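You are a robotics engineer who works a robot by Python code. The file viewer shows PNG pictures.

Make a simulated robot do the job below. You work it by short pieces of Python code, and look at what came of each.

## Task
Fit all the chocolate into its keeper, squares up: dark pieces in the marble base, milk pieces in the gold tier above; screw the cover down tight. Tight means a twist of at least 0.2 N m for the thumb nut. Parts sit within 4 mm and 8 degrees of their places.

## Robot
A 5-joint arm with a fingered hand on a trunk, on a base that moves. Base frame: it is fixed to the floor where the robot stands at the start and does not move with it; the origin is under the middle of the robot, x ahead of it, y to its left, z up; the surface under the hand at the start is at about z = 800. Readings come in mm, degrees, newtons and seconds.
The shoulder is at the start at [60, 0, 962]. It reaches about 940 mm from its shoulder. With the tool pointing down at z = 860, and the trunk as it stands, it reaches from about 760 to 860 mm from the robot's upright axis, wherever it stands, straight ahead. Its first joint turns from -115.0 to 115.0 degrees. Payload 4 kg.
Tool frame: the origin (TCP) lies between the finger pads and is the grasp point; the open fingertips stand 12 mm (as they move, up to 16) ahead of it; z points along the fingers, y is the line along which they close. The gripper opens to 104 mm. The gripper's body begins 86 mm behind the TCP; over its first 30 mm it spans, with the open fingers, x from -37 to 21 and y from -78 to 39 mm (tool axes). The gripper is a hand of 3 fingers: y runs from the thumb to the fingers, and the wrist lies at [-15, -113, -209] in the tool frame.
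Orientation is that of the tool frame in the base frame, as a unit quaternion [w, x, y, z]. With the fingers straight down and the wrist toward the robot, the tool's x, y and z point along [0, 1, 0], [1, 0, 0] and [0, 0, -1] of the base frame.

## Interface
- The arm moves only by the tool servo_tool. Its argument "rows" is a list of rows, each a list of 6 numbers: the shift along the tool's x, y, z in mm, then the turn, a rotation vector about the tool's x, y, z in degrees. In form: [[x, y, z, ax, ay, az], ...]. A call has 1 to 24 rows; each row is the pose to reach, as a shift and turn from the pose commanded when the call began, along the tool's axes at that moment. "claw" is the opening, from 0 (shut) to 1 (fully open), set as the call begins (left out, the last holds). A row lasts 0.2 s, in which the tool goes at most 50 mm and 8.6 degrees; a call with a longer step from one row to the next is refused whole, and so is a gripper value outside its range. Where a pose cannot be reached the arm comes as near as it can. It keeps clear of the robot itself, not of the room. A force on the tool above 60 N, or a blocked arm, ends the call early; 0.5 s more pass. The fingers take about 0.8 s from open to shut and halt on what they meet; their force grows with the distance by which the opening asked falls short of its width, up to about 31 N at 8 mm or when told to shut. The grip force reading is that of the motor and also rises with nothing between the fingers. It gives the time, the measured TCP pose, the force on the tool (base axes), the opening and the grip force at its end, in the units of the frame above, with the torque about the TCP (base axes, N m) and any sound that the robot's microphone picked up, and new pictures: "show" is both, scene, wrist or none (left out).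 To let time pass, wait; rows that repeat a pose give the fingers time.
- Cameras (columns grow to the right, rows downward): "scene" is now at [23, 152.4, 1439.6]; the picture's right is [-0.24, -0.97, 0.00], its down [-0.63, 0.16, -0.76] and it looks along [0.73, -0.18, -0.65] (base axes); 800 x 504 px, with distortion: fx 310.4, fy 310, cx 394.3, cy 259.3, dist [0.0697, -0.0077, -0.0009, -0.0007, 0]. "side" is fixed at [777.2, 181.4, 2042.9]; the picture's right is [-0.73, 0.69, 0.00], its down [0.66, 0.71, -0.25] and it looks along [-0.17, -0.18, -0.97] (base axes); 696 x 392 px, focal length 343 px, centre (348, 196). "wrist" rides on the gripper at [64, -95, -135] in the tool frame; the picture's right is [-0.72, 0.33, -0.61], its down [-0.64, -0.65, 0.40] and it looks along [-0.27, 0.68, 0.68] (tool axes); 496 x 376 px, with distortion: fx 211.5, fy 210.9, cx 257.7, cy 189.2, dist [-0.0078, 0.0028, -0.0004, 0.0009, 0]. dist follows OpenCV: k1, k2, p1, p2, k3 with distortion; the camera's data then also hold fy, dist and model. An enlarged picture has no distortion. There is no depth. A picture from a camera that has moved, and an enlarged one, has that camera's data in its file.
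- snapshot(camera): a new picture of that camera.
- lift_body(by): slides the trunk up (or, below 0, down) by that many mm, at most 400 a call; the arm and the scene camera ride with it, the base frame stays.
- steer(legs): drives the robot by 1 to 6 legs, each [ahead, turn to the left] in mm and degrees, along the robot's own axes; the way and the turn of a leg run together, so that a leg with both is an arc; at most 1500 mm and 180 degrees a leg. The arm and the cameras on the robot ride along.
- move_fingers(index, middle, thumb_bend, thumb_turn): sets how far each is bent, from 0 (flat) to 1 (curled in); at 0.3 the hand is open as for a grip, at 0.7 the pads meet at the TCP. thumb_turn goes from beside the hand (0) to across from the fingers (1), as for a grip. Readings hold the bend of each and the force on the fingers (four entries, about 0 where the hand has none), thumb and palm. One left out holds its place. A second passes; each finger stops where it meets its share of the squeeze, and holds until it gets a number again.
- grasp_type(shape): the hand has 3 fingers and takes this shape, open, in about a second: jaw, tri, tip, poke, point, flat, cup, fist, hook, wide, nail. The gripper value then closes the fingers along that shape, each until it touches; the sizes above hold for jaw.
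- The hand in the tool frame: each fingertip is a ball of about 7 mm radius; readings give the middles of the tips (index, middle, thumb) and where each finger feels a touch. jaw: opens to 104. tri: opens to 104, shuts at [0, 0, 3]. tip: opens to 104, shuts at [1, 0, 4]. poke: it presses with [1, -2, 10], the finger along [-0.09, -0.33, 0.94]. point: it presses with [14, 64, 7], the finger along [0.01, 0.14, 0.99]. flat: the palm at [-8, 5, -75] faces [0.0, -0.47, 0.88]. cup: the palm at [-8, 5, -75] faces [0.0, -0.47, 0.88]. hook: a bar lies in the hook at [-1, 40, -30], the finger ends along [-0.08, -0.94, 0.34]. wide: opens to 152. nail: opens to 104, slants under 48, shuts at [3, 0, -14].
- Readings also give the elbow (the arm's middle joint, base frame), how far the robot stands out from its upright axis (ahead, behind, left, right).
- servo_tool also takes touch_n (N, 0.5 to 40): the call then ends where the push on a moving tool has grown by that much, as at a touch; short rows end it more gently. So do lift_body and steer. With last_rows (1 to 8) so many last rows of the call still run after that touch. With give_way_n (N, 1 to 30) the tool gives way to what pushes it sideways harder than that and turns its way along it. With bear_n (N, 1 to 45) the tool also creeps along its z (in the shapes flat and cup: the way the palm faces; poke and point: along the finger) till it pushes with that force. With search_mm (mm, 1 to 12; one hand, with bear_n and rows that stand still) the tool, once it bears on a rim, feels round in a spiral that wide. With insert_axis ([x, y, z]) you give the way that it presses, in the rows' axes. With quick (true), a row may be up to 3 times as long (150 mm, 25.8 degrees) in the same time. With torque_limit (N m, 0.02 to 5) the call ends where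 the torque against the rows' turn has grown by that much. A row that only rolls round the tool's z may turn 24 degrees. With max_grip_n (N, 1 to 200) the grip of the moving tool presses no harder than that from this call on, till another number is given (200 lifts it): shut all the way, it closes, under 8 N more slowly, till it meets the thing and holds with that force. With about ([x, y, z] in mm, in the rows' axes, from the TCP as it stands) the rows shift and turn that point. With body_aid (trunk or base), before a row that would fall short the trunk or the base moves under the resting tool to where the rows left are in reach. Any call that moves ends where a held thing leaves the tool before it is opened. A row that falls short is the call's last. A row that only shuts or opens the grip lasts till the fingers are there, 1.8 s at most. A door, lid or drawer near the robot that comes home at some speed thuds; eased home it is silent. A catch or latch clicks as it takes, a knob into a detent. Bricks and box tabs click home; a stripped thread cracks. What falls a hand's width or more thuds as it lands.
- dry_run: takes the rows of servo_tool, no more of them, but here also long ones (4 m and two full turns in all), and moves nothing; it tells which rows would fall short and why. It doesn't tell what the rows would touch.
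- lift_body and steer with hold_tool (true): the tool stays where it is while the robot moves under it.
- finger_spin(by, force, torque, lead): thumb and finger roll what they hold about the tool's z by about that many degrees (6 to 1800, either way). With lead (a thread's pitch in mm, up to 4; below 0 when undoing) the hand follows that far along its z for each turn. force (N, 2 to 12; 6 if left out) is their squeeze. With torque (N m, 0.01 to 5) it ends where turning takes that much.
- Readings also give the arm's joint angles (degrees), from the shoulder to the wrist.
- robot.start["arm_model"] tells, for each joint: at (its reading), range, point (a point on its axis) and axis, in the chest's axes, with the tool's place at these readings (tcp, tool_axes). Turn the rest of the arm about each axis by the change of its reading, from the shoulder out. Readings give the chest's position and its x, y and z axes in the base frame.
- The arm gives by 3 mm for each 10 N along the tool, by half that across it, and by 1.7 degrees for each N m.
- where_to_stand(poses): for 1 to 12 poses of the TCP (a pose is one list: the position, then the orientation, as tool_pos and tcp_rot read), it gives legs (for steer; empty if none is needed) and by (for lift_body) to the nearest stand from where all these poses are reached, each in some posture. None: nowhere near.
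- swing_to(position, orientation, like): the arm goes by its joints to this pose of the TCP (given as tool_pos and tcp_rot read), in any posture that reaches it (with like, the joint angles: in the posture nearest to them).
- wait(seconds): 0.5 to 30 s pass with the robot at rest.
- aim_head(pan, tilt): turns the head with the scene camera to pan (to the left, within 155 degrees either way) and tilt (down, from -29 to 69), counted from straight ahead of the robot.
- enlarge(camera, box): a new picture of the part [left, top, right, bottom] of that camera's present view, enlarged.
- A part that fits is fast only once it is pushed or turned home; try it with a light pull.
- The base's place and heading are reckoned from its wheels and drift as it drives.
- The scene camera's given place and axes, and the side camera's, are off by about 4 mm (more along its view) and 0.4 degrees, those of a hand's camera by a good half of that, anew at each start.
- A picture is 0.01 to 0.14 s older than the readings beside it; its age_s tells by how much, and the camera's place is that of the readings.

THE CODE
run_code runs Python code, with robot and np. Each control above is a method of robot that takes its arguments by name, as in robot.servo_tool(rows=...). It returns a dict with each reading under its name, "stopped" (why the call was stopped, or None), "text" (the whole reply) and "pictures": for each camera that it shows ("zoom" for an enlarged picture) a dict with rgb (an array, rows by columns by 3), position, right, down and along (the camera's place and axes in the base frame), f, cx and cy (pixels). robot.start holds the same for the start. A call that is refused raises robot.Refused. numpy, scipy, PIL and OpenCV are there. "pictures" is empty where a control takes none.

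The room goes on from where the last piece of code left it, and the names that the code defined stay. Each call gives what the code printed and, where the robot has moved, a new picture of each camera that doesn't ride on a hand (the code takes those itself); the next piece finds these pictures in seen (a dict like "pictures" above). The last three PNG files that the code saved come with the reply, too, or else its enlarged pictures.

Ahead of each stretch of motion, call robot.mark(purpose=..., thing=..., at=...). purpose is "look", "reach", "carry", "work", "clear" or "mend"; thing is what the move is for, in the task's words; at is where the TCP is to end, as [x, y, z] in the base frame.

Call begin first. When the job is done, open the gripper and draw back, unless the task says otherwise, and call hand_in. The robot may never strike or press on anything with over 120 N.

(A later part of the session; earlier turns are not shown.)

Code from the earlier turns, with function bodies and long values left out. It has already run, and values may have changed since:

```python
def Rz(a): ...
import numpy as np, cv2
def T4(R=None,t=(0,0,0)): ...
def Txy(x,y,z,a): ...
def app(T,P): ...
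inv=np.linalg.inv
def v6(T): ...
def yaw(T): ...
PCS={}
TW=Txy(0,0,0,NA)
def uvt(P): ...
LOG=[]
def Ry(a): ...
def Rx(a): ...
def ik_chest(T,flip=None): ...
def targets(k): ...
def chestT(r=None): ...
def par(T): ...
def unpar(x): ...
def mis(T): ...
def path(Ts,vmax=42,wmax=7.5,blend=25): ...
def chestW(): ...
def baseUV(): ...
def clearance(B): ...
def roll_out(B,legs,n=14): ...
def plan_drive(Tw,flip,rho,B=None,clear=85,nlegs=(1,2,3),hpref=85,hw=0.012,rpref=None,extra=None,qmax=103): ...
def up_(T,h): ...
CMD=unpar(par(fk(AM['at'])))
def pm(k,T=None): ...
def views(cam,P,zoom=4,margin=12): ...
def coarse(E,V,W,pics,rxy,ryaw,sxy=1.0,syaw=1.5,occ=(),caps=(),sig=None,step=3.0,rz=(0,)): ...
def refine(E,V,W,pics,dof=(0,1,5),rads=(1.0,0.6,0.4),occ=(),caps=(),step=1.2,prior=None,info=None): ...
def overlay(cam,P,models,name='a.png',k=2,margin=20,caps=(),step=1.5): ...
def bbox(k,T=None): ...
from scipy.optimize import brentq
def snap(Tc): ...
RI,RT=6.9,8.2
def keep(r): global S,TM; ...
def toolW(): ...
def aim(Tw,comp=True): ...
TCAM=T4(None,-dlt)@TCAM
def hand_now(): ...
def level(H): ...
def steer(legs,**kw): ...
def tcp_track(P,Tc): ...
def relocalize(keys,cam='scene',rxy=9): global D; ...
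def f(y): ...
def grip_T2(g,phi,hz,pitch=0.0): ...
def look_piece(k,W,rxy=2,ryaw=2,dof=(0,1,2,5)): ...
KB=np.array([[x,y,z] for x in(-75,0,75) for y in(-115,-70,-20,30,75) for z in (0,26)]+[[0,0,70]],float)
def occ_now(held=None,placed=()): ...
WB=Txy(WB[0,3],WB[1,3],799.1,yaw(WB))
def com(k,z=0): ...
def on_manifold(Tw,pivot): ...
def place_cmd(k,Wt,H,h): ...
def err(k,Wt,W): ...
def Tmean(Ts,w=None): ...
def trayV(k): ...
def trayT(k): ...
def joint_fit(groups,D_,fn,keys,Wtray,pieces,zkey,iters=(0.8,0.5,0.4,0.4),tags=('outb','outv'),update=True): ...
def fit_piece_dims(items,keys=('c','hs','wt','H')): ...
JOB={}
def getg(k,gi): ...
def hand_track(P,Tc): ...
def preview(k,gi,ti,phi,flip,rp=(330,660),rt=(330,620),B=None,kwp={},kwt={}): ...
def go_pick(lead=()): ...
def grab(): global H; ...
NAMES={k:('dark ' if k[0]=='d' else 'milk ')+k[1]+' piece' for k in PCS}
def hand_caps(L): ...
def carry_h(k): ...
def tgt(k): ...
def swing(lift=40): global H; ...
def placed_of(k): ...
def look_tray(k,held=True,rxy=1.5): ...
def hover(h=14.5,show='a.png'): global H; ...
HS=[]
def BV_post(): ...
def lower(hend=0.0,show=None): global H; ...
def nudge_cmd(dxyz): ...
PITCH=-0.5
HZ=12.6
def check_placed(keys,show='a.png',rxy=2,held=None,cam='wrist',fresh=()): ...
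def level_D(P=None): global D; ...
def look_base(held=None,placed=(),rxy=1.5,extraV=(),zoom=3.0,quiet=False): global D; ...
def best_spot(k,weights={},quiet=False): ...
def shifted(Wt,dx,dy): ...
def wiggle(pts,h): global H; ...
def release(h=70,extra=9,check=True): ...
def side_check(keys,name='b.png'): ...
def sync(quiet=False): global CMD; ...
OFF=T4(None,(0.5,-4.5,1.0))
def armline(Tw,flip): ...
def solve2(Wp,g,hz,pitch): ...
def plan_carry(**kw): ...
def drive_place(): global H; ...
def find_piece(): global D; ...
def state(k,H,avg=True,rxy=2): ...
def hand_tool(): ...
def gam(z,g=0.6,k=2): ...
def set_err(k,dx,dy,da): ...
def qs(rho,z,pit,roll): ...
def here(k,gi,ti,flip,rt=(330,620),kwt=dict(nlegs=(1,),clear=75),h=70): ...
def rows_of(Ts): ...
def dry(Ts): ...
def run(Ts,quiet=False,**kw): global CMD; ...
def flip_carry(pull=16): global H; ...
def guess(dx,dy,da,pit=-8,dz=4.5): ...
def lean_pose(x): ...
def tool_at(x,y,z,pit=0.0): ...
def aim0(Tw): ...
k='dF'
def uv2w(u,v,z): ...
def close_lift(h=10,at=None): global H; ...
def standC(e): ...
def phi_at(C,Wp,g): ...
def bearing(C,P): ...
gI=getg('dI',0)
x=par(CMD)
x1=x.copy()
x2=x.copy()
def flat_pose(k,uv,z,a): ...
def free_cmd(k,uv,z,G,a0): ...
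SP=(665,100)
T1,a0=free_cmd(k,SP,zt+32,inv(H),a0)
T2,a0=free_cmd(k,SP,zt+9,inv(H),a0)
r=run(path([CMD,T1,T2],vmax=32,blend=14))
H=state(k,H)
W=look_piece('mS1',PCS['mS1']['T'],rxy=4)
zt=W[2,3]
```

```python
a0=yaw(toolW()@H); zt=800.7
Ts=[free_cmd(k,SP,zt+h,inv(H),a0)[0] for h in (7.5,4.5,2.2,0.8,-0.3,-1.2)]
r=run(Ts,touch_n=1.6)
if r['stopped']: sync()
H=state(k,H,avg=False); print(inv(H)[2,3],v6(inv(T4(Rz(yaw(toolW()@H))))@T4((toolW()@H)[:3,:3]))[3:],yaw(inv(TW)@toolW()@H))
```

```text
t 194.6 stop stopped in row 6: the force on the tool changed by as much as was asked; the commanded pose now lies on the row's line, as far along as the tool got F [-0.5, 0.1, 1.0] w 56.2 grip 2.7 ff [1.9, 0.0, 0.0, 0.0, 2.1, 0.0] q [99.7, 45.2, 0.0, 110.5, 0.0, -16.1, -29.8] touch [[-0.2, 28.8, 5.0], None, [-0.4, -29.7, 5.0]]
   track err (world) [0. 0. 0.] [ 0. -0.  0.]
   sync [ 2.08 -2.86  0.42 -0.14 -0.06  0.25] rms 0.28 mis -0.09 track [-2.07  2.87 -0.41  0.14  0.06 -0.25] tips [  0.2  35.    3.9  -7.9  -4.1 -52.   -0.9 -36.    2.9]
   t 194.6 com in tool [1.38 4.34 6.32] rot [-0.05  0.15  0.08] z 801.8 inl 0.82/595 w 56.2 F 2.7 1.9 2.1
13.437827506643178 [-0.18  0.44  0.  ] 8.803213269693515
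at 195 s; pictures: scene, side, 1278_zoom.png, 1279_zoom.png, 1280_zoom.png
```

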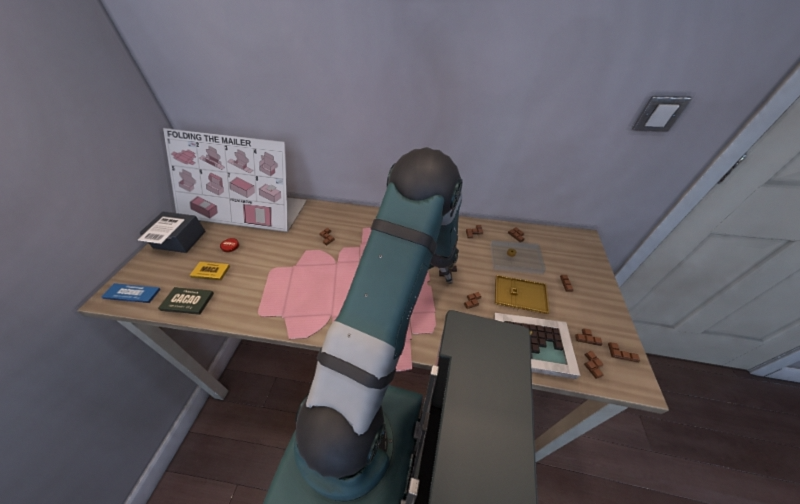

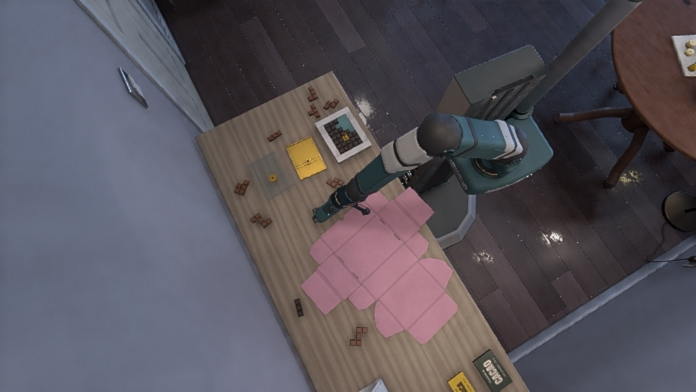

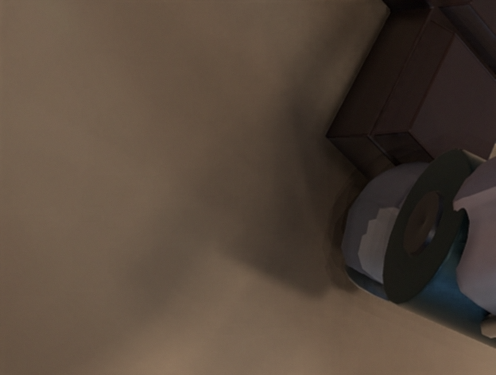

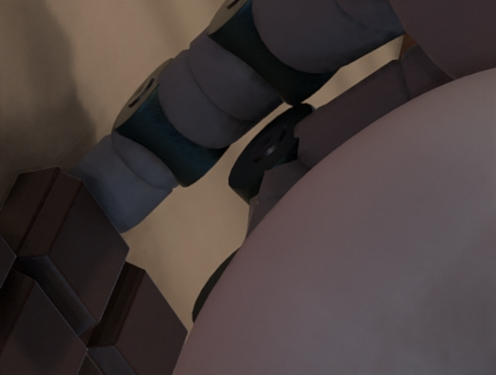

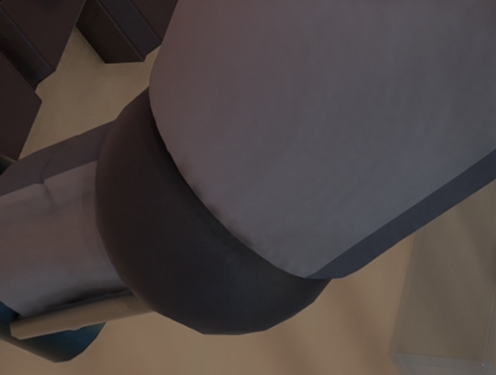

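```python
def pivot_cmds(k,turn,zc=4.6,n=None):
    Wn=toolW()@H; c=app(Wn,com(k)); uv=uvt(c); a0=yaw(Wn); W0=flat_pose(k,uv,app(Wn,com(k,0))[2],a0); G0=inv(W0)@toolW(); z=W0[2,3]
    G=lambda d:G0@T4(None,(0,0,zc))@T4(Ry(d))@T4(None,(0,0,-zc))
    d1=brentq(lambda d:mis(aim(flat_pose(k,uv,z,a0+turn)@G(d))),-75,75); print('lean change %.1f'%d1)
    n=n or int(abs(turn)/5)+2; s=np.linspace(0,1,n+1)[1:]; s=0.5*s+0.5*(s*s*(3-2*s)); out=[]; a=a0
    for si in s: T,a=free_cmd(k,uv,z,G(d1*si),a); out.append(T)
    return out,flat_pose(k,uv,z,a)
Ts,Wend=pivot_cmds(k,-48); print([par(T).round(1).tolist() for T in Ts[::3]],ik_chest(Ts[-1])[0])
robot.mark(purpose='work',thing=NAMES[k],at=[float(v) for v in (chestW()@Ts[-1])[:3,3]])
r=run(Ts)
if r['stopped']: sync()
H=state(k,inv(toolW())@Wend,avg=False); Wn=toolW()@H; print(inv(H)[2,3],v6(inv(T4(Rz(yaw(Wn))))@T4(Wn[:3,:3]))[3:],yaw(inv(TW)@Wn))
overlay('wrist',bbox(k,Wn),[(*pm(k,Wn),(255,255,0))],'a.png',k=2,margin=40,step=2);
```

```text
lean change 35.7
[[571.2, -100.2, -299.9, 140.2, -26.7], [571.2, -100.1, -299.7, 142.8, -11.4], [571.0, -100.1, -299.7, 143.0, 8.7], [570.8, -100.1, -299.8, 140.8, 24.3]] [103.06  45.68   0.   112.07   0.   -17.65  27.3 ]
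  t 197.2 stop None F [0.3, 0.2, 0.3] w 56.3 grip 2.2 ff [2.1, 0.0, 0.0, 0.1, 2.0, 0.0] q [103.0, 45.4, 0.0, 112.5, 0.0, -17.7, 27.4] touch [[0.2, 30.2, 5.2], None, [-0.4, -30.1, 4.6]]
   track err (world) [ 2.13 -4.29  0.91] [0.05 0.12 0.06]
   t 197.2 com in tool [1.07 4.62 7.58] rot [-0.12  0.29  0.09] z 801.2 inl 0.87/595 w 56.3 F 2.2 2.1 2.0
13.931335840042667 [-0.12  0.29  0.  ] -39.11133579193516
at 197 s; pictures: scene, side, a.png
```

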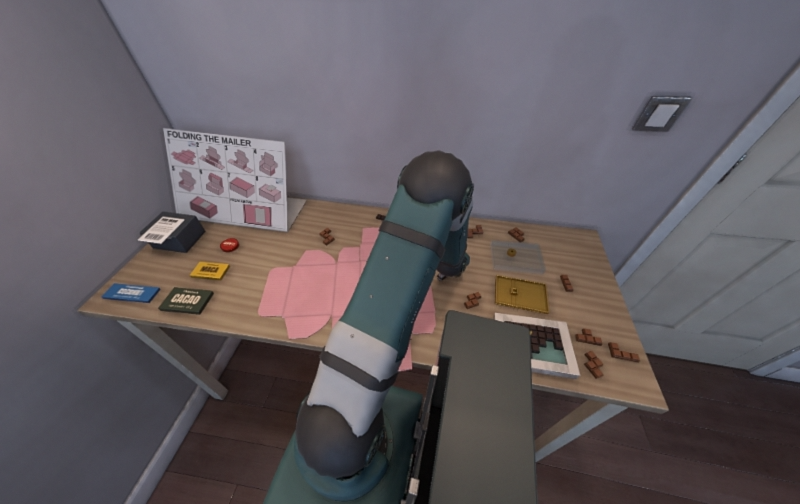

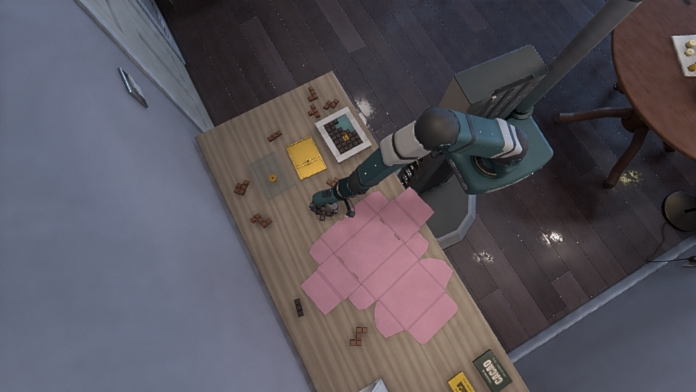

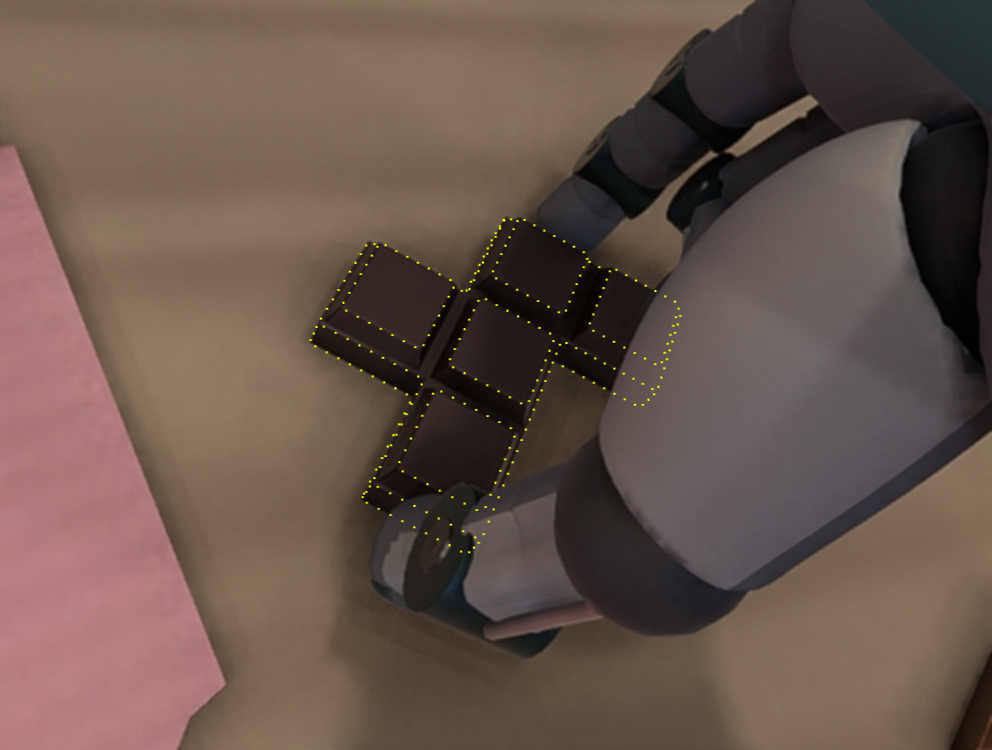

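```python
def let_go(h=28,extra=9):
    k=JOB['k']; Wn=toolW()@H; robot.mark(purpose='clear',thing=NAMES[k],at=[float(a) for a in up_(toolW(),h)[:3,3]])
    c=app(Wn,com(k)); W=Txy(0,0,app(Wn,com(k,0))[2],yaw(Wn)); W[:2,3]=c[:2]-app(W,com(k))[:2]; PCS[k]['T']=W
    r=run([CMD,CMD,snap(up_(CMD,2))]+path([snap(up_(CMD,2)),snap(up_(CMD,h))],vmax=25),claw=(JOB['g']['L']-17.5+extra)/103.5,quiet=True); assert not r['stopped']
    PCS[k]['T']=look_piece(k,W,rxy=2)
let_go()
here('dI',0,0,False,rt=(310,620),kwt=dict(nlegs=(1,),clear=60,hpref=80),h=60)
x=par(CMD); x[2]+=15; go_pick(lead=[unpar(x)])
```

```text
dF moved [ 1.14 -0.14  1.3 ] rot [ 0.    0.   -0.36] q 2.13 inl 0.82 n 389
phi 13.8569631342126 [ 787.86  -76.92 -242.03  140.37   21.97] [78.9  67.98  0.   50.48  0.   21.91 21.97]
  t 202.1 stop None F [-0.2, 0.2, -0.1] w 31.3 grip 0.0 ff [0.1, 0.1, 0.0, 0.0, 0.0, 0.0] q [78.9, 67.7, 0.0, 50.9, 0.0, 22.0, 22.2] touch None
   track err (world) [ 3.53 -2.6   1.77] [0.25 0.1  0.18]
   dI moved [ 0.95 -2.42  0.87] rot [0.   0.   0.18] q 2.14 inl 0.86 n 198
   dI moved [ 0.06 -0.08 -0.24] rot [ 0.    0.   -0.08] q 0.00 inl 0.90 n 198
   phi 13.6 [79.21 75.21  0.   46.42  0.   18.56 21.32]
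at 202 s; pictures: scene, side, a.png
```

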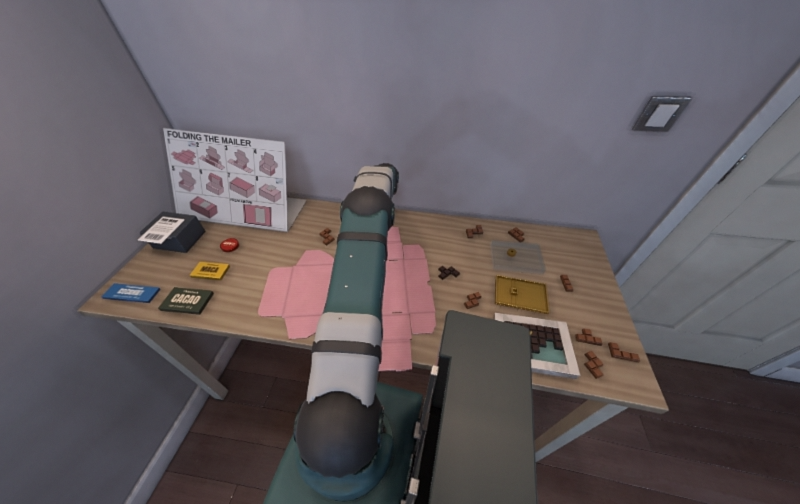

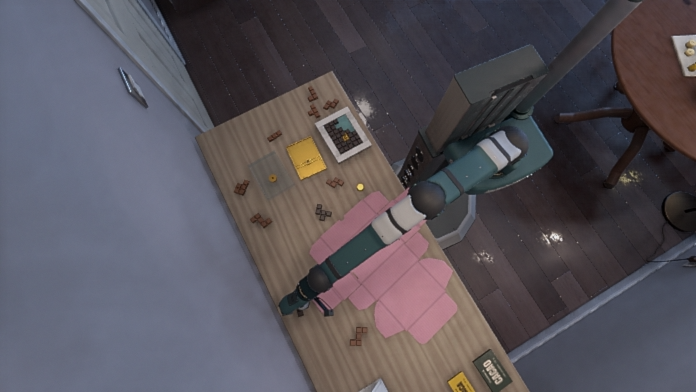

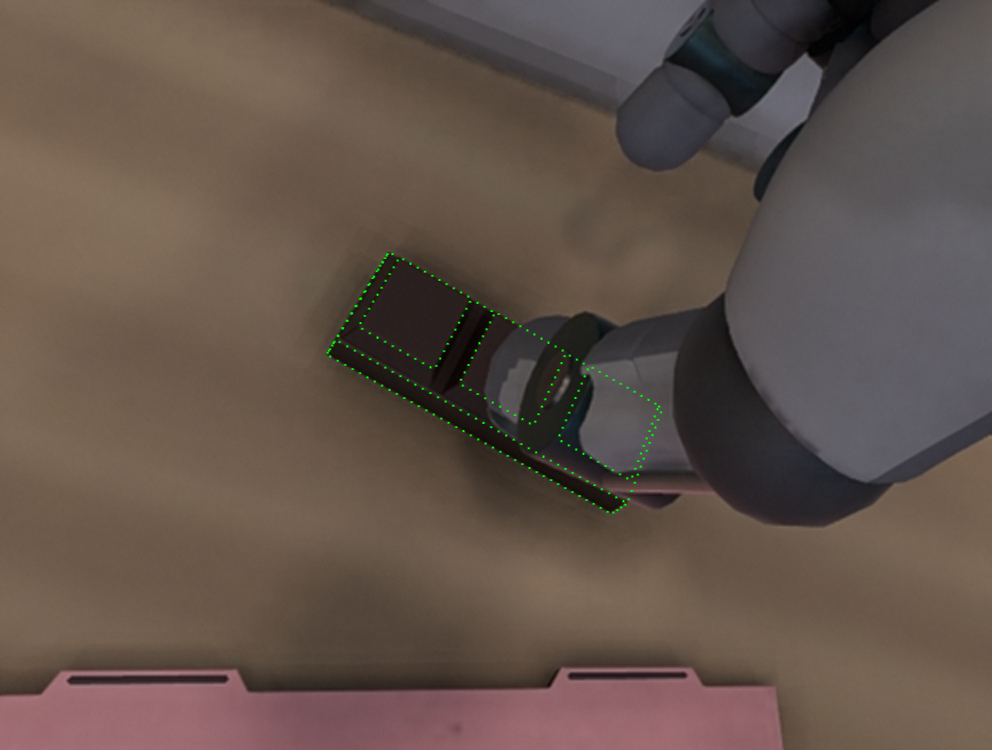

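```python
k='dI'; grab(); close_lift()
```

```text
t 203.5 stop None F [0.1, -0.7, 2.3] w 31.1 grip 0.0 ff [0.0, 0.1, 0.0, 0.0, 2.9, 0.0] q [79.2, 74.5, 0.0, 47.5, 0.0, 18.0, 21.2] touch [None, None, [-5.5, -24.0, 11.0]]
   track err (world) [ 3.66 -1.96  2.89] [-0.05  0.02 -0.18]
   dI moved [-0.23  1.09  0.64] rot [0.   0.   0.16] q 2.50 inl 0.88 n 197
   tcp in piece [ -0.35 -21.4   13.42] want [ -0.68 -21.04  12.6 ]
  t 205.0 stop None F [-0.74, 0.38, 3.12] w 14.2 grip 2.4 ff [3.9, 0.0, 0.1, 0.0, 6.5, 0.0] q [79.2, 74.5, 0.0, 47.6, 0.0, 18.1, 21.3] touch [[0.4, 6.4, 5.2], None, [-1.7, -15.3, 6.8]]
   track err (world) [ 3.36 -1.68  3.06] [ 0.03  0.01 -0.15]
   t 205.0 com in tool [-0.08 -1.62  6.72] rot [-0.28  3.68  0.62] z 801.3 inl 0.88/227 w 14.2 F 2.4 3.9 6.5
   t 206.0 com in tool [-0.58 -0.83  7.68] rot [-0.2  -0.98 -0.29] z 809.5 inl 0.92/196 w 13.0 F 1.6 3.1 2.9
   tcp over piece bottom 14.6 [[0.2, 7.3, 5.0], None, [-0.4, -11.0, 4.9]]
at 206 s; pictures: scene, side, a.png
```

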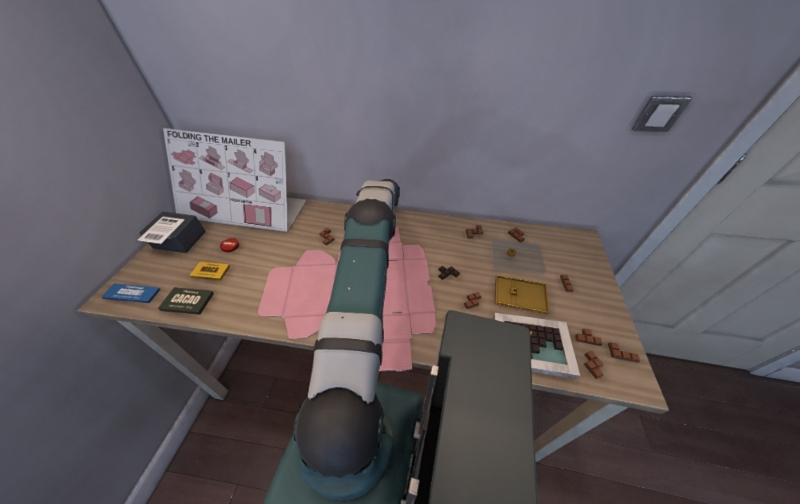

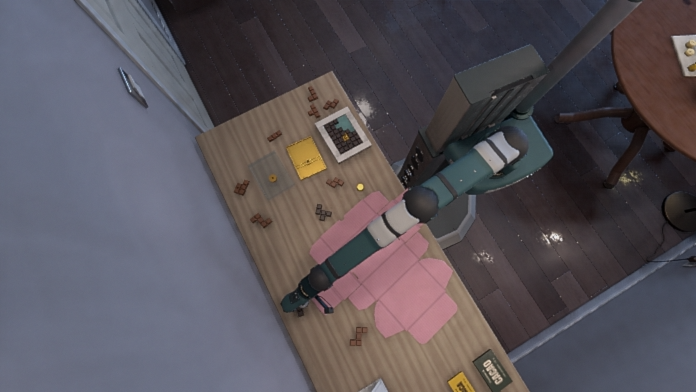

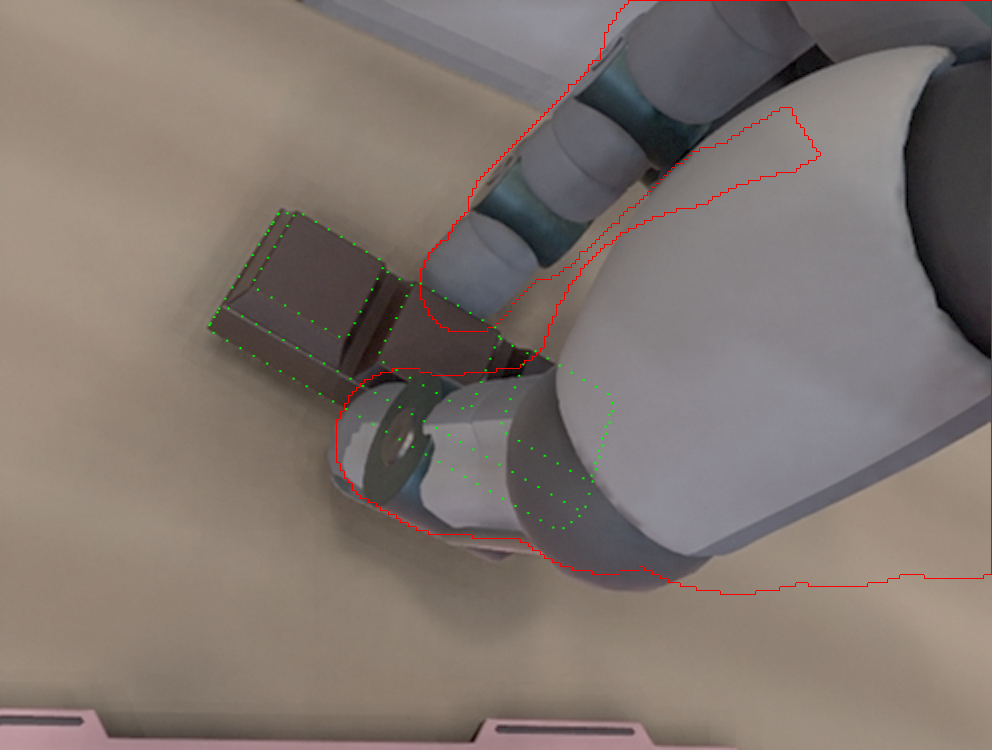

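```python
plan_carry()
x=par(JOB['Tpre2']); x[2]=par(CMD)[2]+22; x[0]+=25; x0=par(CMD); x0[2]+=16; x0[0]-=10
r=run(path([CMD,unpar(x0),unpar(x),JOB['Tpre2']],vmax=34,blend=30)); assert not r['stopped']; H=state(k,H); print(inv(H)[2,3])
```

```text
legs [[-578.8, -16.17]] end [ -35. -366.   69.] rho 310 q1 51 az 17.5 clear 65 cost 3.7
[[462.0, 526.0], [466.0, 332.0], [454.0, 138.0], [426.0, -55.0]] [ 789.26  -77.25 -291.87  140.15   21.32] [ 449.63  -47.7  -216.9   137.42   20.86] [ 51.1   22.25   0.   139.43   0.   -24.25  20.86]
  t 210.4 stop None F [0.2, 0.0, -0.2] w 12.9 grip 1.8 ff [2.4, 0.1, 0.1, 0.0, 2.5, 0.0] q [50.9, 22.1, 0.0, 139.7, 0.0, -24.3, 21.0] touch [[-0.2, 7.6, 5.8], None, [0.5, -11.9, 6.3]]
   track err (world) [ 2.16 -0.75  0.95] [ 0.06  0.17 -0.23]
   t 210.4 com in tool [-0.6  -0.79  8.55] rot [ 0.18 -1.14  0.32] z 882.1 inl 0.92/219 w 12.9 F 1.8 2.4 2.5
15.472016784201884
at 210 s; pictures: scene, side, 1332_zoom.png, 1333_zoom.png, 1334_zoom.png
```

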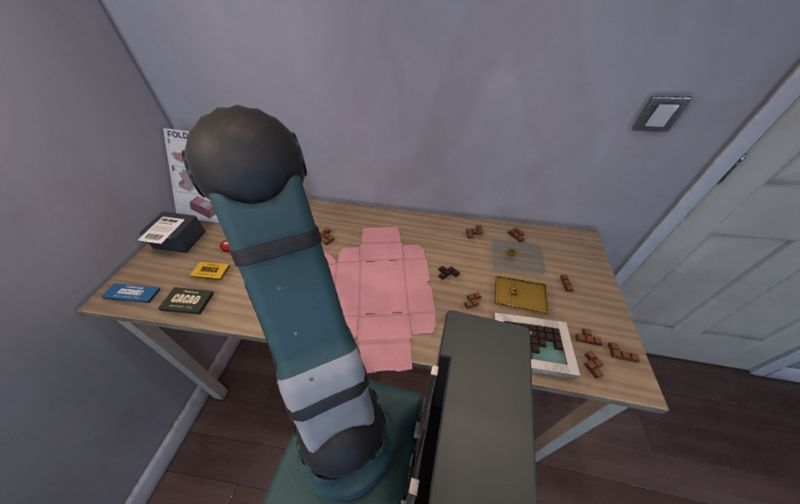

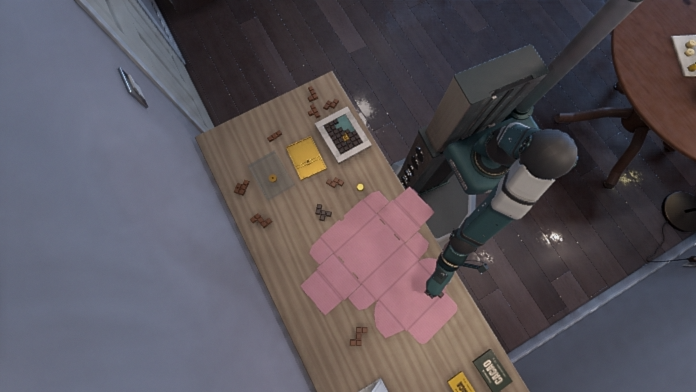

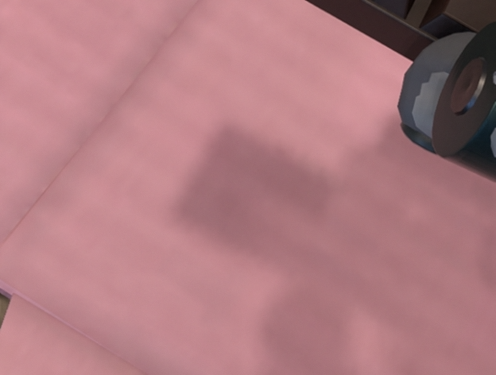

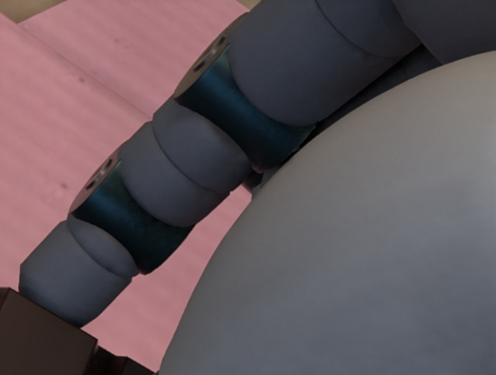

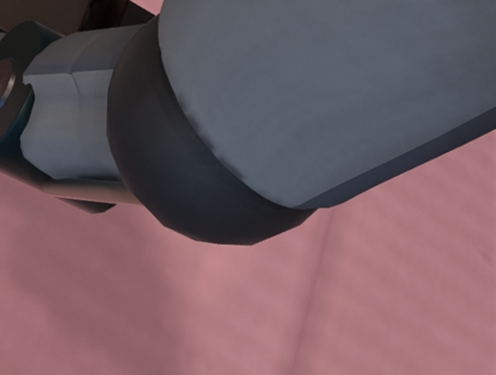

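```python
drive_place()
overlay('wrist',app(WB,KB),[(*pm(kk,PCS[kk]['T']),(0,255,0)) for kk in placed_of(k)]+[(*pm(k,toolW()@H),(255,255,0))],'a.png',k=3,margin=5,step=2);
```

```text
t 213.8 stop None F [-0.8, 0.3, 0.3] w 12.9 grip 1.8 ff [2.5, 0.0, 0.0, 0.0, 2.5, 0.1] q [50.9, 22.1, 0.0, 139.6, 0.0, -24.3, 21.0] touch [[-0.2, 8.0, 5.9], None, [0.1, -12.6, 5.8]]
   base [ -32.03 -364.75   68.51] track [ 0.35 -2.92  2.82]
   t 213.8 com in tool [-1.06  0.28 10.4 ] rot [0.16 0.4  0.24] z 881.2 inl 0.93/219 w 12.9 F 1.8 2.5 2.5
   base seen off by [-0.15 -2.83  2.78 -0.02] tilt [-0.03  0.02] q 2.75 inl 0.81 n 832
   dW err [ 0.1  -0.41  0.43] inl 0.79 n 398 | free [ 0.28 -0.56 -0.74 -1.48  0.58 -0.02] inl 0.72
   dS1 err [ 0.42 -1.21 -0.75] inl 0.76 n 330 | free [ 0.68 -1.19 -0.31 -0.   -0.02 -0.74] inl 0.81
   dX err [ 0.13 -0.53 -0.99] inl 0.67 n 120 | free [ 1.09 -0.68 -1.15 -0.61  0.16 -1.45] inl 0.85
   dL2 err [-0.75  0.02 -1.09] inl 1.00 n 20 | free [-2.16  1.01  1.68  2.17 -2.28 -0.42] inl 1.00
   dS2 err [-0.67 -0.67 -0.07] inl 0.78 n 402 | free [-0.24 -0.58 -0.62 -0.01 -0.4  -0.2 ] inl 0.74
   dL1 err [ 0.18 -1.21 -0.48] inl 0.78 n 423 | free [ 0.43 -1.15 -0.29  0.05 -0.11 -0.51] inl 0.78
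   spot [-0.36 -0.09] -0.16 gaps {'dF': 0.52, None: 0.55, 'dW': 0.38} least later 0.09
   lean needed 0.60 err [ 3.23  3.76 60.43  0.46 -0.77  0.8 ]
at 214 s; pictures: scene, side, a.png
```

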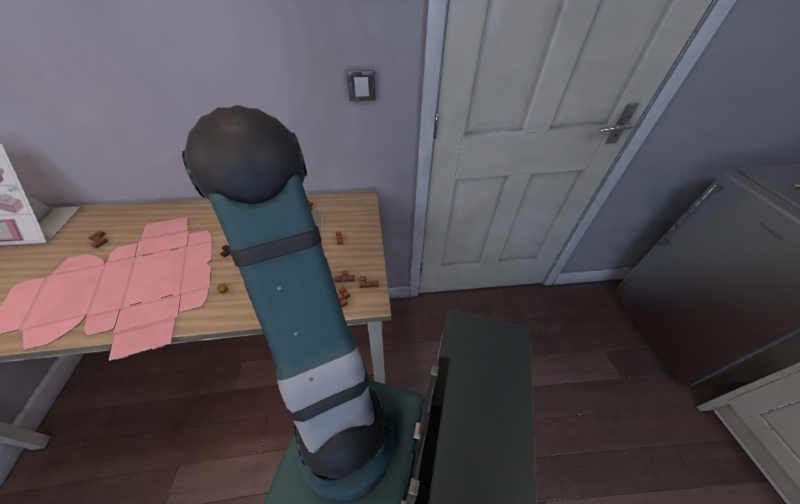

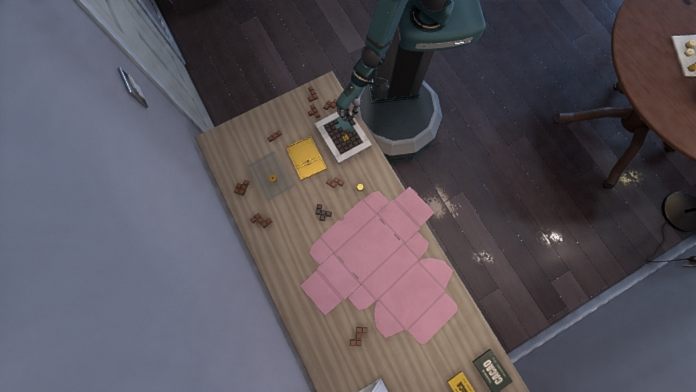

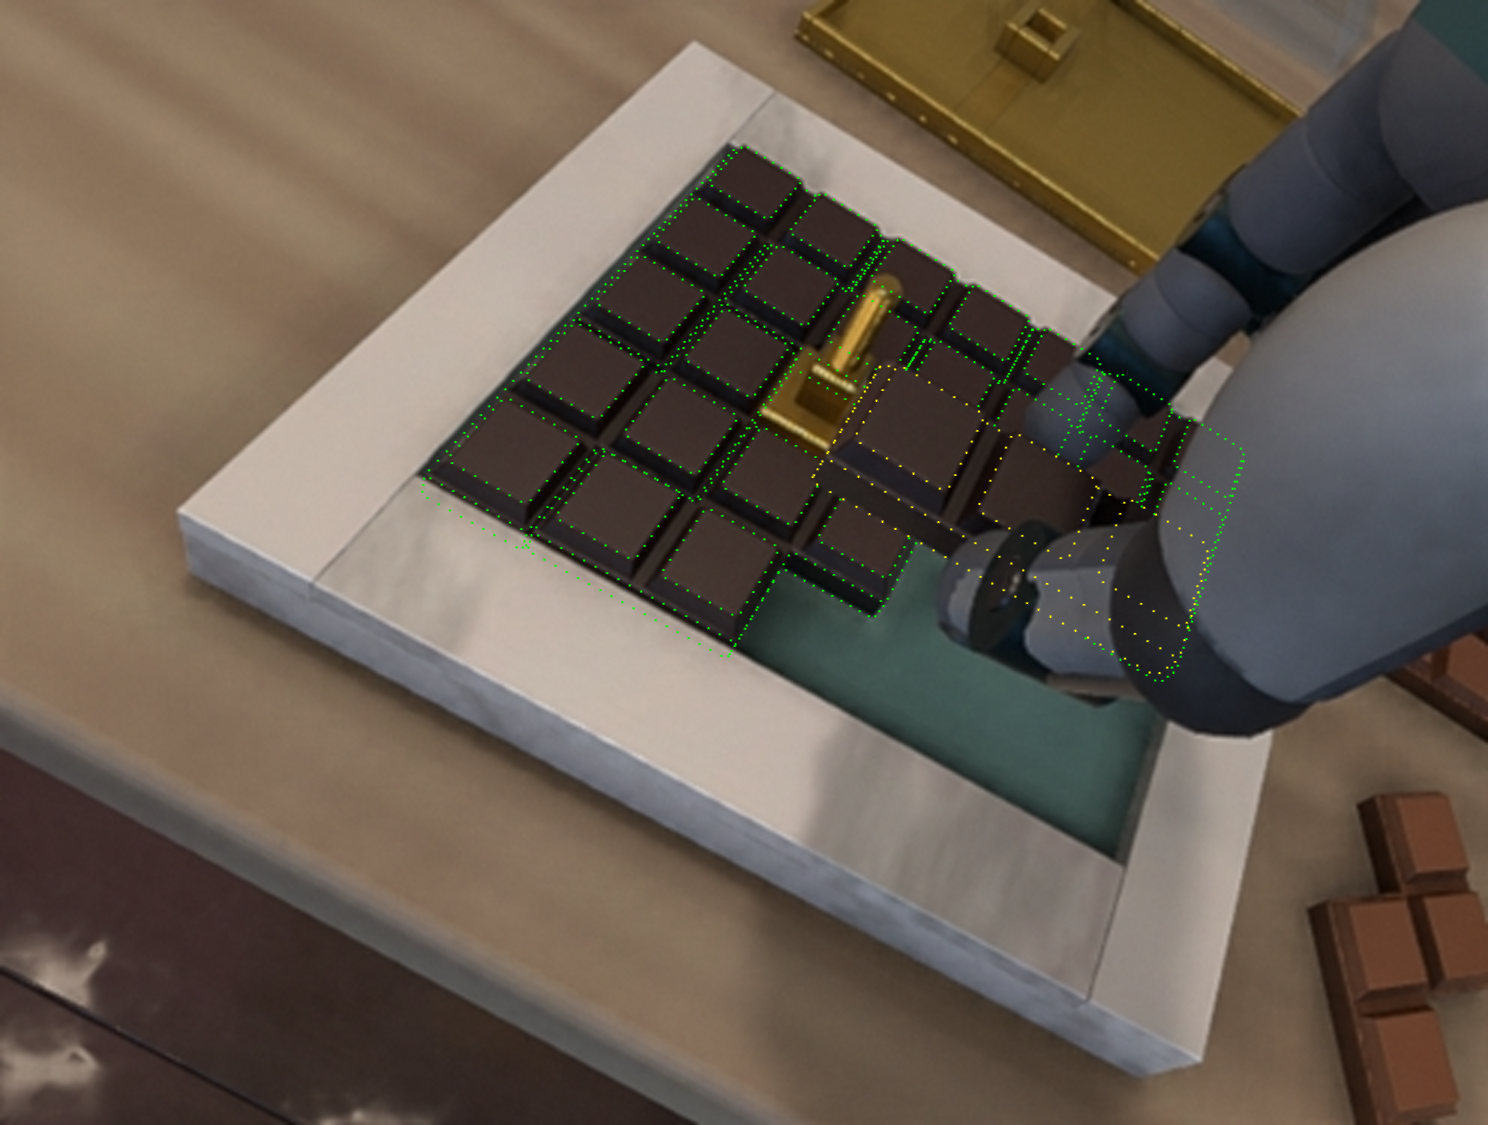

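```python
state0=state
def touch_mid():
    v=[]
    for L in LOG[::-1]:
        t=L.get('touch'); f=L['finger forces']
        if not t or t[0] is None or t[2] is None: break
        if abs(f[0]-f[4])<0.6 and abs(L['width']-S['width'])<0.6:
            v.append((t[0][1]+t[2][1])/2)
        if len(v)>=5: break
    return np.mean(v) if v else None
def state(k,H,avg=True,rxy=2):
    caps=hand_now(); W0=toolW()@H; p0,ps=views('wrist',bbox(k,W0),6,16); occ=[v for v in BV_post()]; E,V=pm(k); best=None
    g=JOB['g']; d=(g['b']-g['a'])/g['L']; gc=np.r_[(g['a']+RT*d+g['b']-RI*d)/2,7]; tm=touch_mid() if g['kind']=='flat' else None
    for R_,a_ in ((rxy,2),(7,6)):
        inf={}; W=W0
        if R_>3: W,q=coarse(E,V,W,ps,R_,a_,1.0,2.0,occ,caps,rz=(-1.5,0,1.5)); W,q=coarse(E,V,W,ps,1.5,2,0.5,1.0,occ,caps)
        else: W,q=coarse(E,V,W,ps,R_,a_,0.5,1.0,occ,caps)
        W=refine(E,V,W,ps,(0,1,2,3,4,5),(1.0,.6,.4,.3,.3),occ,caps,step=0.8,info=inf)
        if best is None or inf['inl']>best[1]['inl']: best=(W,inf)
        if inf['inl']>0.8: break
    W,inf=best; Hn=inv(toolW())@W; c=com(k,7); free=app(Hn,c)
    if tm is not None:
        p=app(Hn,gc); ray_=p-TCAM[:3,3]; s=(tm+0.55-p[1])/ray_[1]*(0.85 if k[1]=='I' else 0.55)
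        ax=int(np.argmax(np.abs(d))); W=refine(E,V,toolW()@T4(None,s*ray_)@Hn,ps,tuple(i for i in range(6) if i!=ax),(.6,.4,.3,.3),occ,caps,step=0.8,info=inf); Hn=inv(toolW())@W
    print('   t %.1f com in tool'%S['time_s'],app(Hn,c),'(free',free,') rot',v6(inv(H)@Hn)[3:],'z %.1f'%(app(W,c)[2]-7),'inl %.2f/%d'%(inf['inl'],inf['n']),'w',S['width'],'F',S['finger_force'],S['finger forces'][0],S['finger forces'][4])
    if inf['inl']<0.6: print('   POOR FIT')
    C=T4(None,c)
    if HS and avg and np.linalg.norm(app(Hn,c)-app(H,c))<0.6 and np.linalg.norm(v6(inv(H)@Hn)[3:])<1.3:
        HS.append(Hn); L=HS[-3:]; return Tmean([h_@C for h_ in L],[1,1.5,2.5][-len(L):])@inv(C)
    HS[:]=[Hn]; return Hn
H=state(k,H); H=state(k,H); print(touch_mid(),inv(H)[2,3])
def gentle(Ts,v=9,blend=6):
    """as path, with long soft ramps"""
    dense=path(Ts,vmax=1.0,wmax=0.4,blend=blend); X=np.array([par(T) for T in [Ts[0]]+dense])
    c=np.r_[0,np.cumsum([max(np.linalg.norm(a[:3,3]-b[:3,3])/v,np.linalg.norm(v6(inv(a)@b)[3:])/(v/4.5)) for a,b in zip([Ts[0]]+dense[:-1],dense)])]
    m=int(np.clip(np.sqrt(c[-1])*1.3,2,5)); n=int(np.ceil(c[-1]+m-1)); i=np.arange(n)
    sp=np.minimum(1,np.minimum(i+0.7,n-i-0.5)/m); s=np.cumsum(sp)/sp.sum()*c[-1]
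    return [unpar(np.array([np.interp(a,c,X[:,j]) for j in range(5)])) for a in s]
def hover(h=14.5,show='a.png',v=9):
    global H
    k=JOB['k']; Wt=JOB.get('Wt',tgt(k)); e=err(k,Wt,toolW()@H); h0=e[2]; far=np.hypot(*e[:2])>6
    r=run(gentle([CMD,place_cmd(k,Wt,H,h0-(3 if far else 10))[0],place_cmd(k,Wt,H,h)[0]],v)); assert not r['stopped']
    H=state(k,H); look_tray(k); print('   err',err(k,Wt,toolW()@H),'tcp over bottom %.1f'%inv(H)[2,3])
    if show: overlay('wrist',bbox(k,Wt),[(*pm(kk,PCS[kk]['T']),(0,255,0)) for kk in placed_of(k)]+[(*pm(k,toolW()@H),(255,255,0))],show,k=2,margin=35,step=2)
hover(13)
```

```text
t 213.8 com in tool [-0.15 -1.28  7.71] (free [-1.02  0.17 10.23] ) rot [ 1.11 -0.71  0.57] z 881.2 inl 0.80/228 w 12.9 F 1.8 2.5 2.5
   t 213.8 com in tool [-0.21 -1.41  7.25] (free [-0.5  -0.7   8.43] ) rot [-1.54  0.11 -0.5 ] z 881.6 inl 0.82/223 w 12.9 F 1.8 2.5 2.5
-2.1 14.131431439567693
  t 216.2 stop None F [0.0, -0.1, -0.5] w 13.3 grip 2.1 ff [2.6, 0.1, 0.1, 0.0, 2.4, 0.0] q [51.4, 31.6, 0.0, 138.0, 0.0, -30.9, 21.7] touch [[-0.6, 7.6, 6.3], None, [-0.3, -11.7, 6.1]]
   track err (world) [ 2.12 -2.02  2.28] [0.04 0.22 0.08]
   t 216.2 com in tool [-0.74 -1.45  7.84] (free [-0.92 -1.01  8.59] ) rot [ 0.49  2.06 -0.47] z 829.6 inl 0.83/217 w 13.3 F 2.1 2.6 2.4
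   base seen off by [-0.44 -0.24 -0.76 -0.  ] tilt [-0.    0.03] q 0.00 inl 0.86 n 733
   err [ 0.07 -0.54 12.39  0.63  2.05 -0.68] tcp over bottom 14.9
at 216 s; pictures: scene, side, a.png
```

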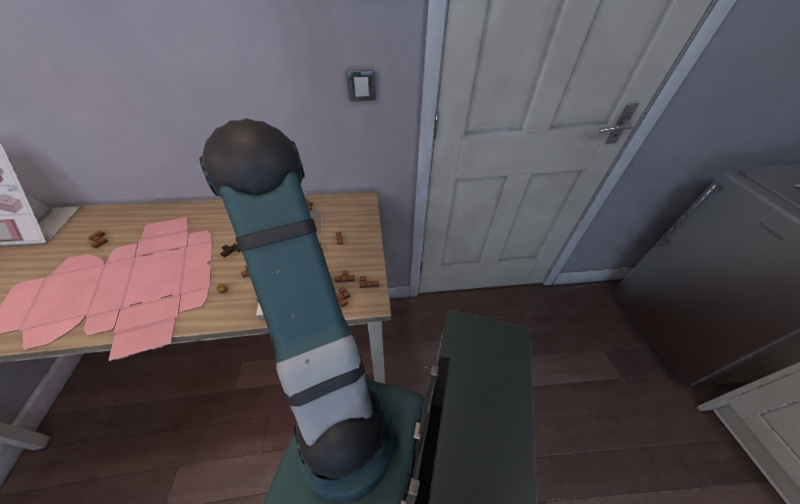

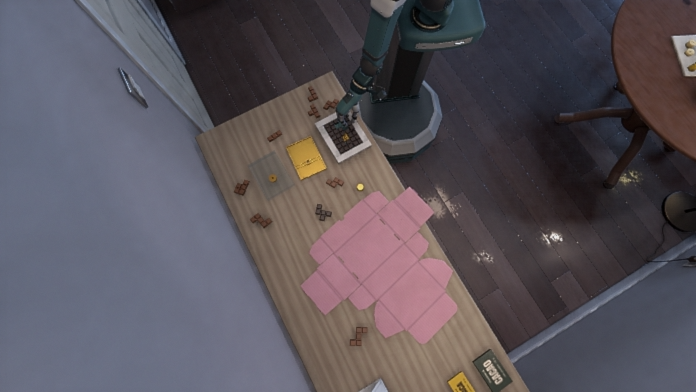

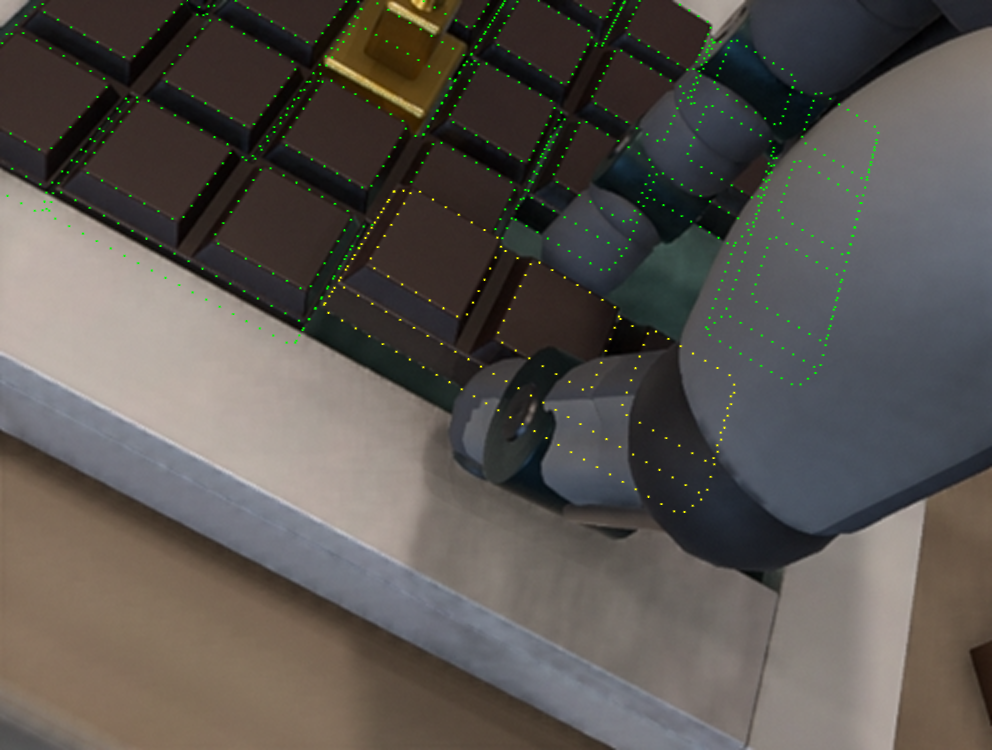

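```python
r=run([nudge_cmd(np.array([0.3,0.4,-6.4])*s) for s in (0.12,0.4,0.7,0.92,1)]); H=state(k,H); look_tray(k); print(err(k,JOB['Wt'],toolW()@H),err(k,tgt(k),toolW()@H))
overlay('wrist',bbox(k,tgt(k)),[(*pm(k,toolW()@H),(255,255,0))],'a.png',k=2,margin=15,step=2);
```

```text
t 217.3 stop None F [-0.2, -0.2, 3.0] w 13.4 grip 1.7 ff [2.6, 0.1, 0.0, 0.0, 5.3, 0.0] q [51.4, 32.7, 0.0, 137.7, 0.0, -31.8, 21.7] touch [[0.2, 8.6, 6.4], None, [-3.2, -15.7, 8.4]]
   track err (world) [ 1.71 -2.45  2.48] [-0.07  0.1   0.08]
   t 217.3 com in tool [-0.51 -1.51  7.85] (free [-0.57 -1.32  8.09] ) rot [ 1.24 -1.1   0.48] z 824.3 inl 0.79/217 w 13.4 F 1.7 2.6 5.3
   base seen off by [ 0.2  -0.01 -0.27 -0.02] tilt [-0.04 -0.09] q 0.00 inl 0.87 n 721
[-0.05 -0.27  6.6   1.83  0.94 -0.23] [-0.41 -0.35  6.6   1.83  0.94 -0.4 ]
at 217 s; pictures: scene, side, a.png
```

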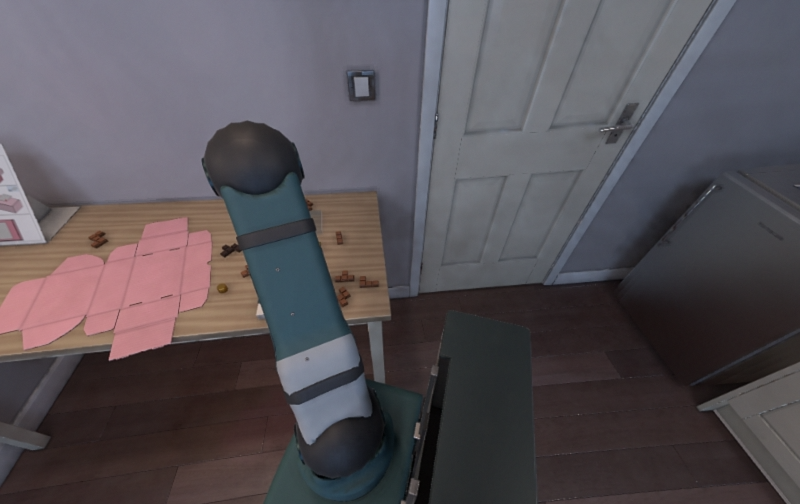

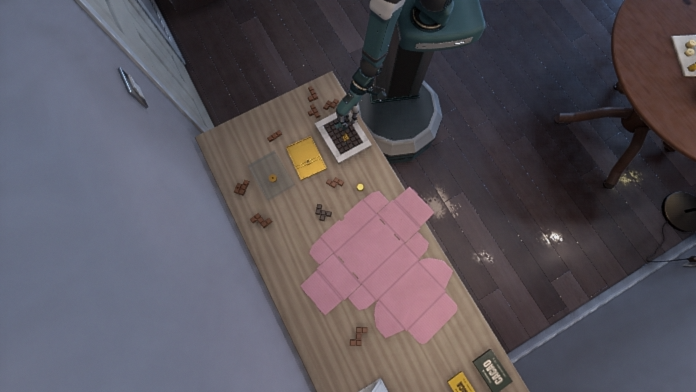

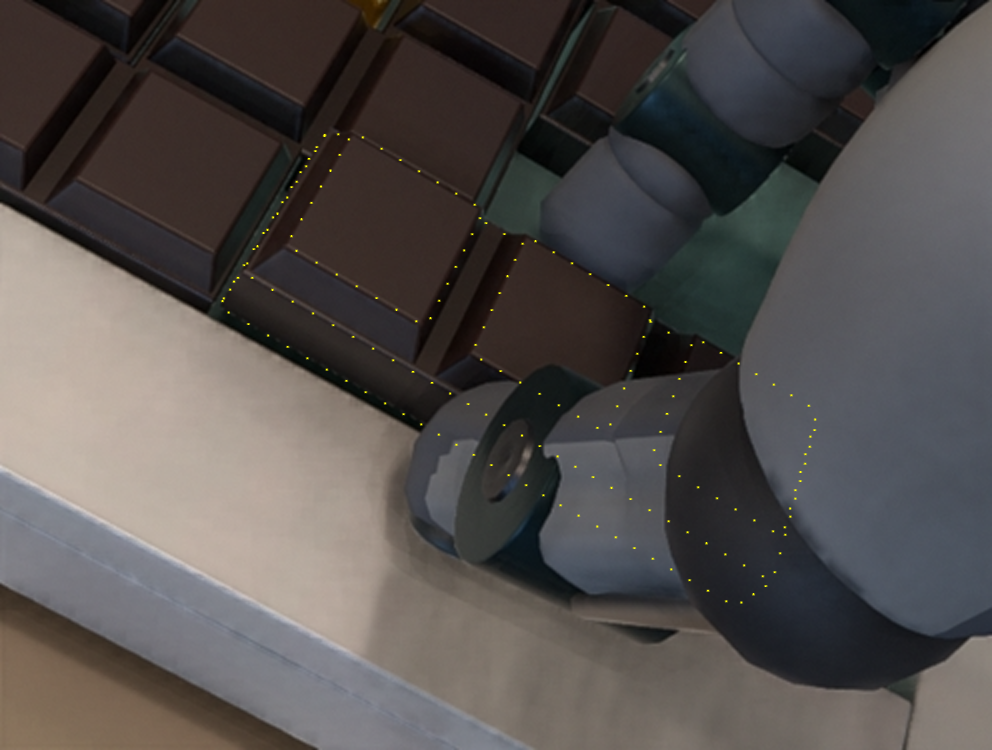

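```python
release(h=52)
```

```text
t 219.8 stop None F [0.3, -0.5, 0.0] w 29.6 grip 0.0 ff [0.0, 0.0, 0.0, 0.1, 0.1, 0.1] q [51.5, 22.6, 0.0, 139.4, 0.0, -23.3, 21.6] touch None
   track err (world) [ 0.7  -1.94  2.12] [0.   0.15 0.06]
   base seen off by [-0.94  1.01 -0.14  0.08] tilt [0.02 0.04] q 0.00 inl 0.81 n 855
   dW err [ 0.05 -0.36  0.46] inl 0.66 n 538 | free [-0.2  -0.38 -0.07 -0.05  0.96  0.55] inl 0.65
   dS1 err [ 0.38 -1.19 -0.73] inl 0.80 n 301 | free [ 0.72 -1.15 -0.38 -0.03 -0.13 -0.77] inl 0.78
   dX err [-0.01 -0.5  -0.95] inl 0.70 n 393 | free [ 0.33 -0.48 -0.34  0.31 -0.33 -0.77] inl 0.74
   dL2 err [-0.82 -0.17 -1.58] inl 0.71 n 77 | free [-10.7    2.71  11.55  -2.52   4.28  -2.73] inl 0.88
   dS2 err [-0.71 -0.63 -0.11] inl 0.76 n 386 | free [ 0.23 -0.62 -1.45 -1.19 -0.67 -0.59] inl 0.70
   dL1 err [ 0.12 -1.18 -0.49] inl 0.76 n 421 | free [ 0.41 -1.11 -0.32  0.01 -0.15 -0.56] inl 0.79
   dI err [-1.27 -0.48 -0.05] inl 0.55 n 243 | free [-1.99 -0.17  1.04  1.07  1.36  0.42] inl 0.56
at 220 s; pictures: scene, side, a.png
```

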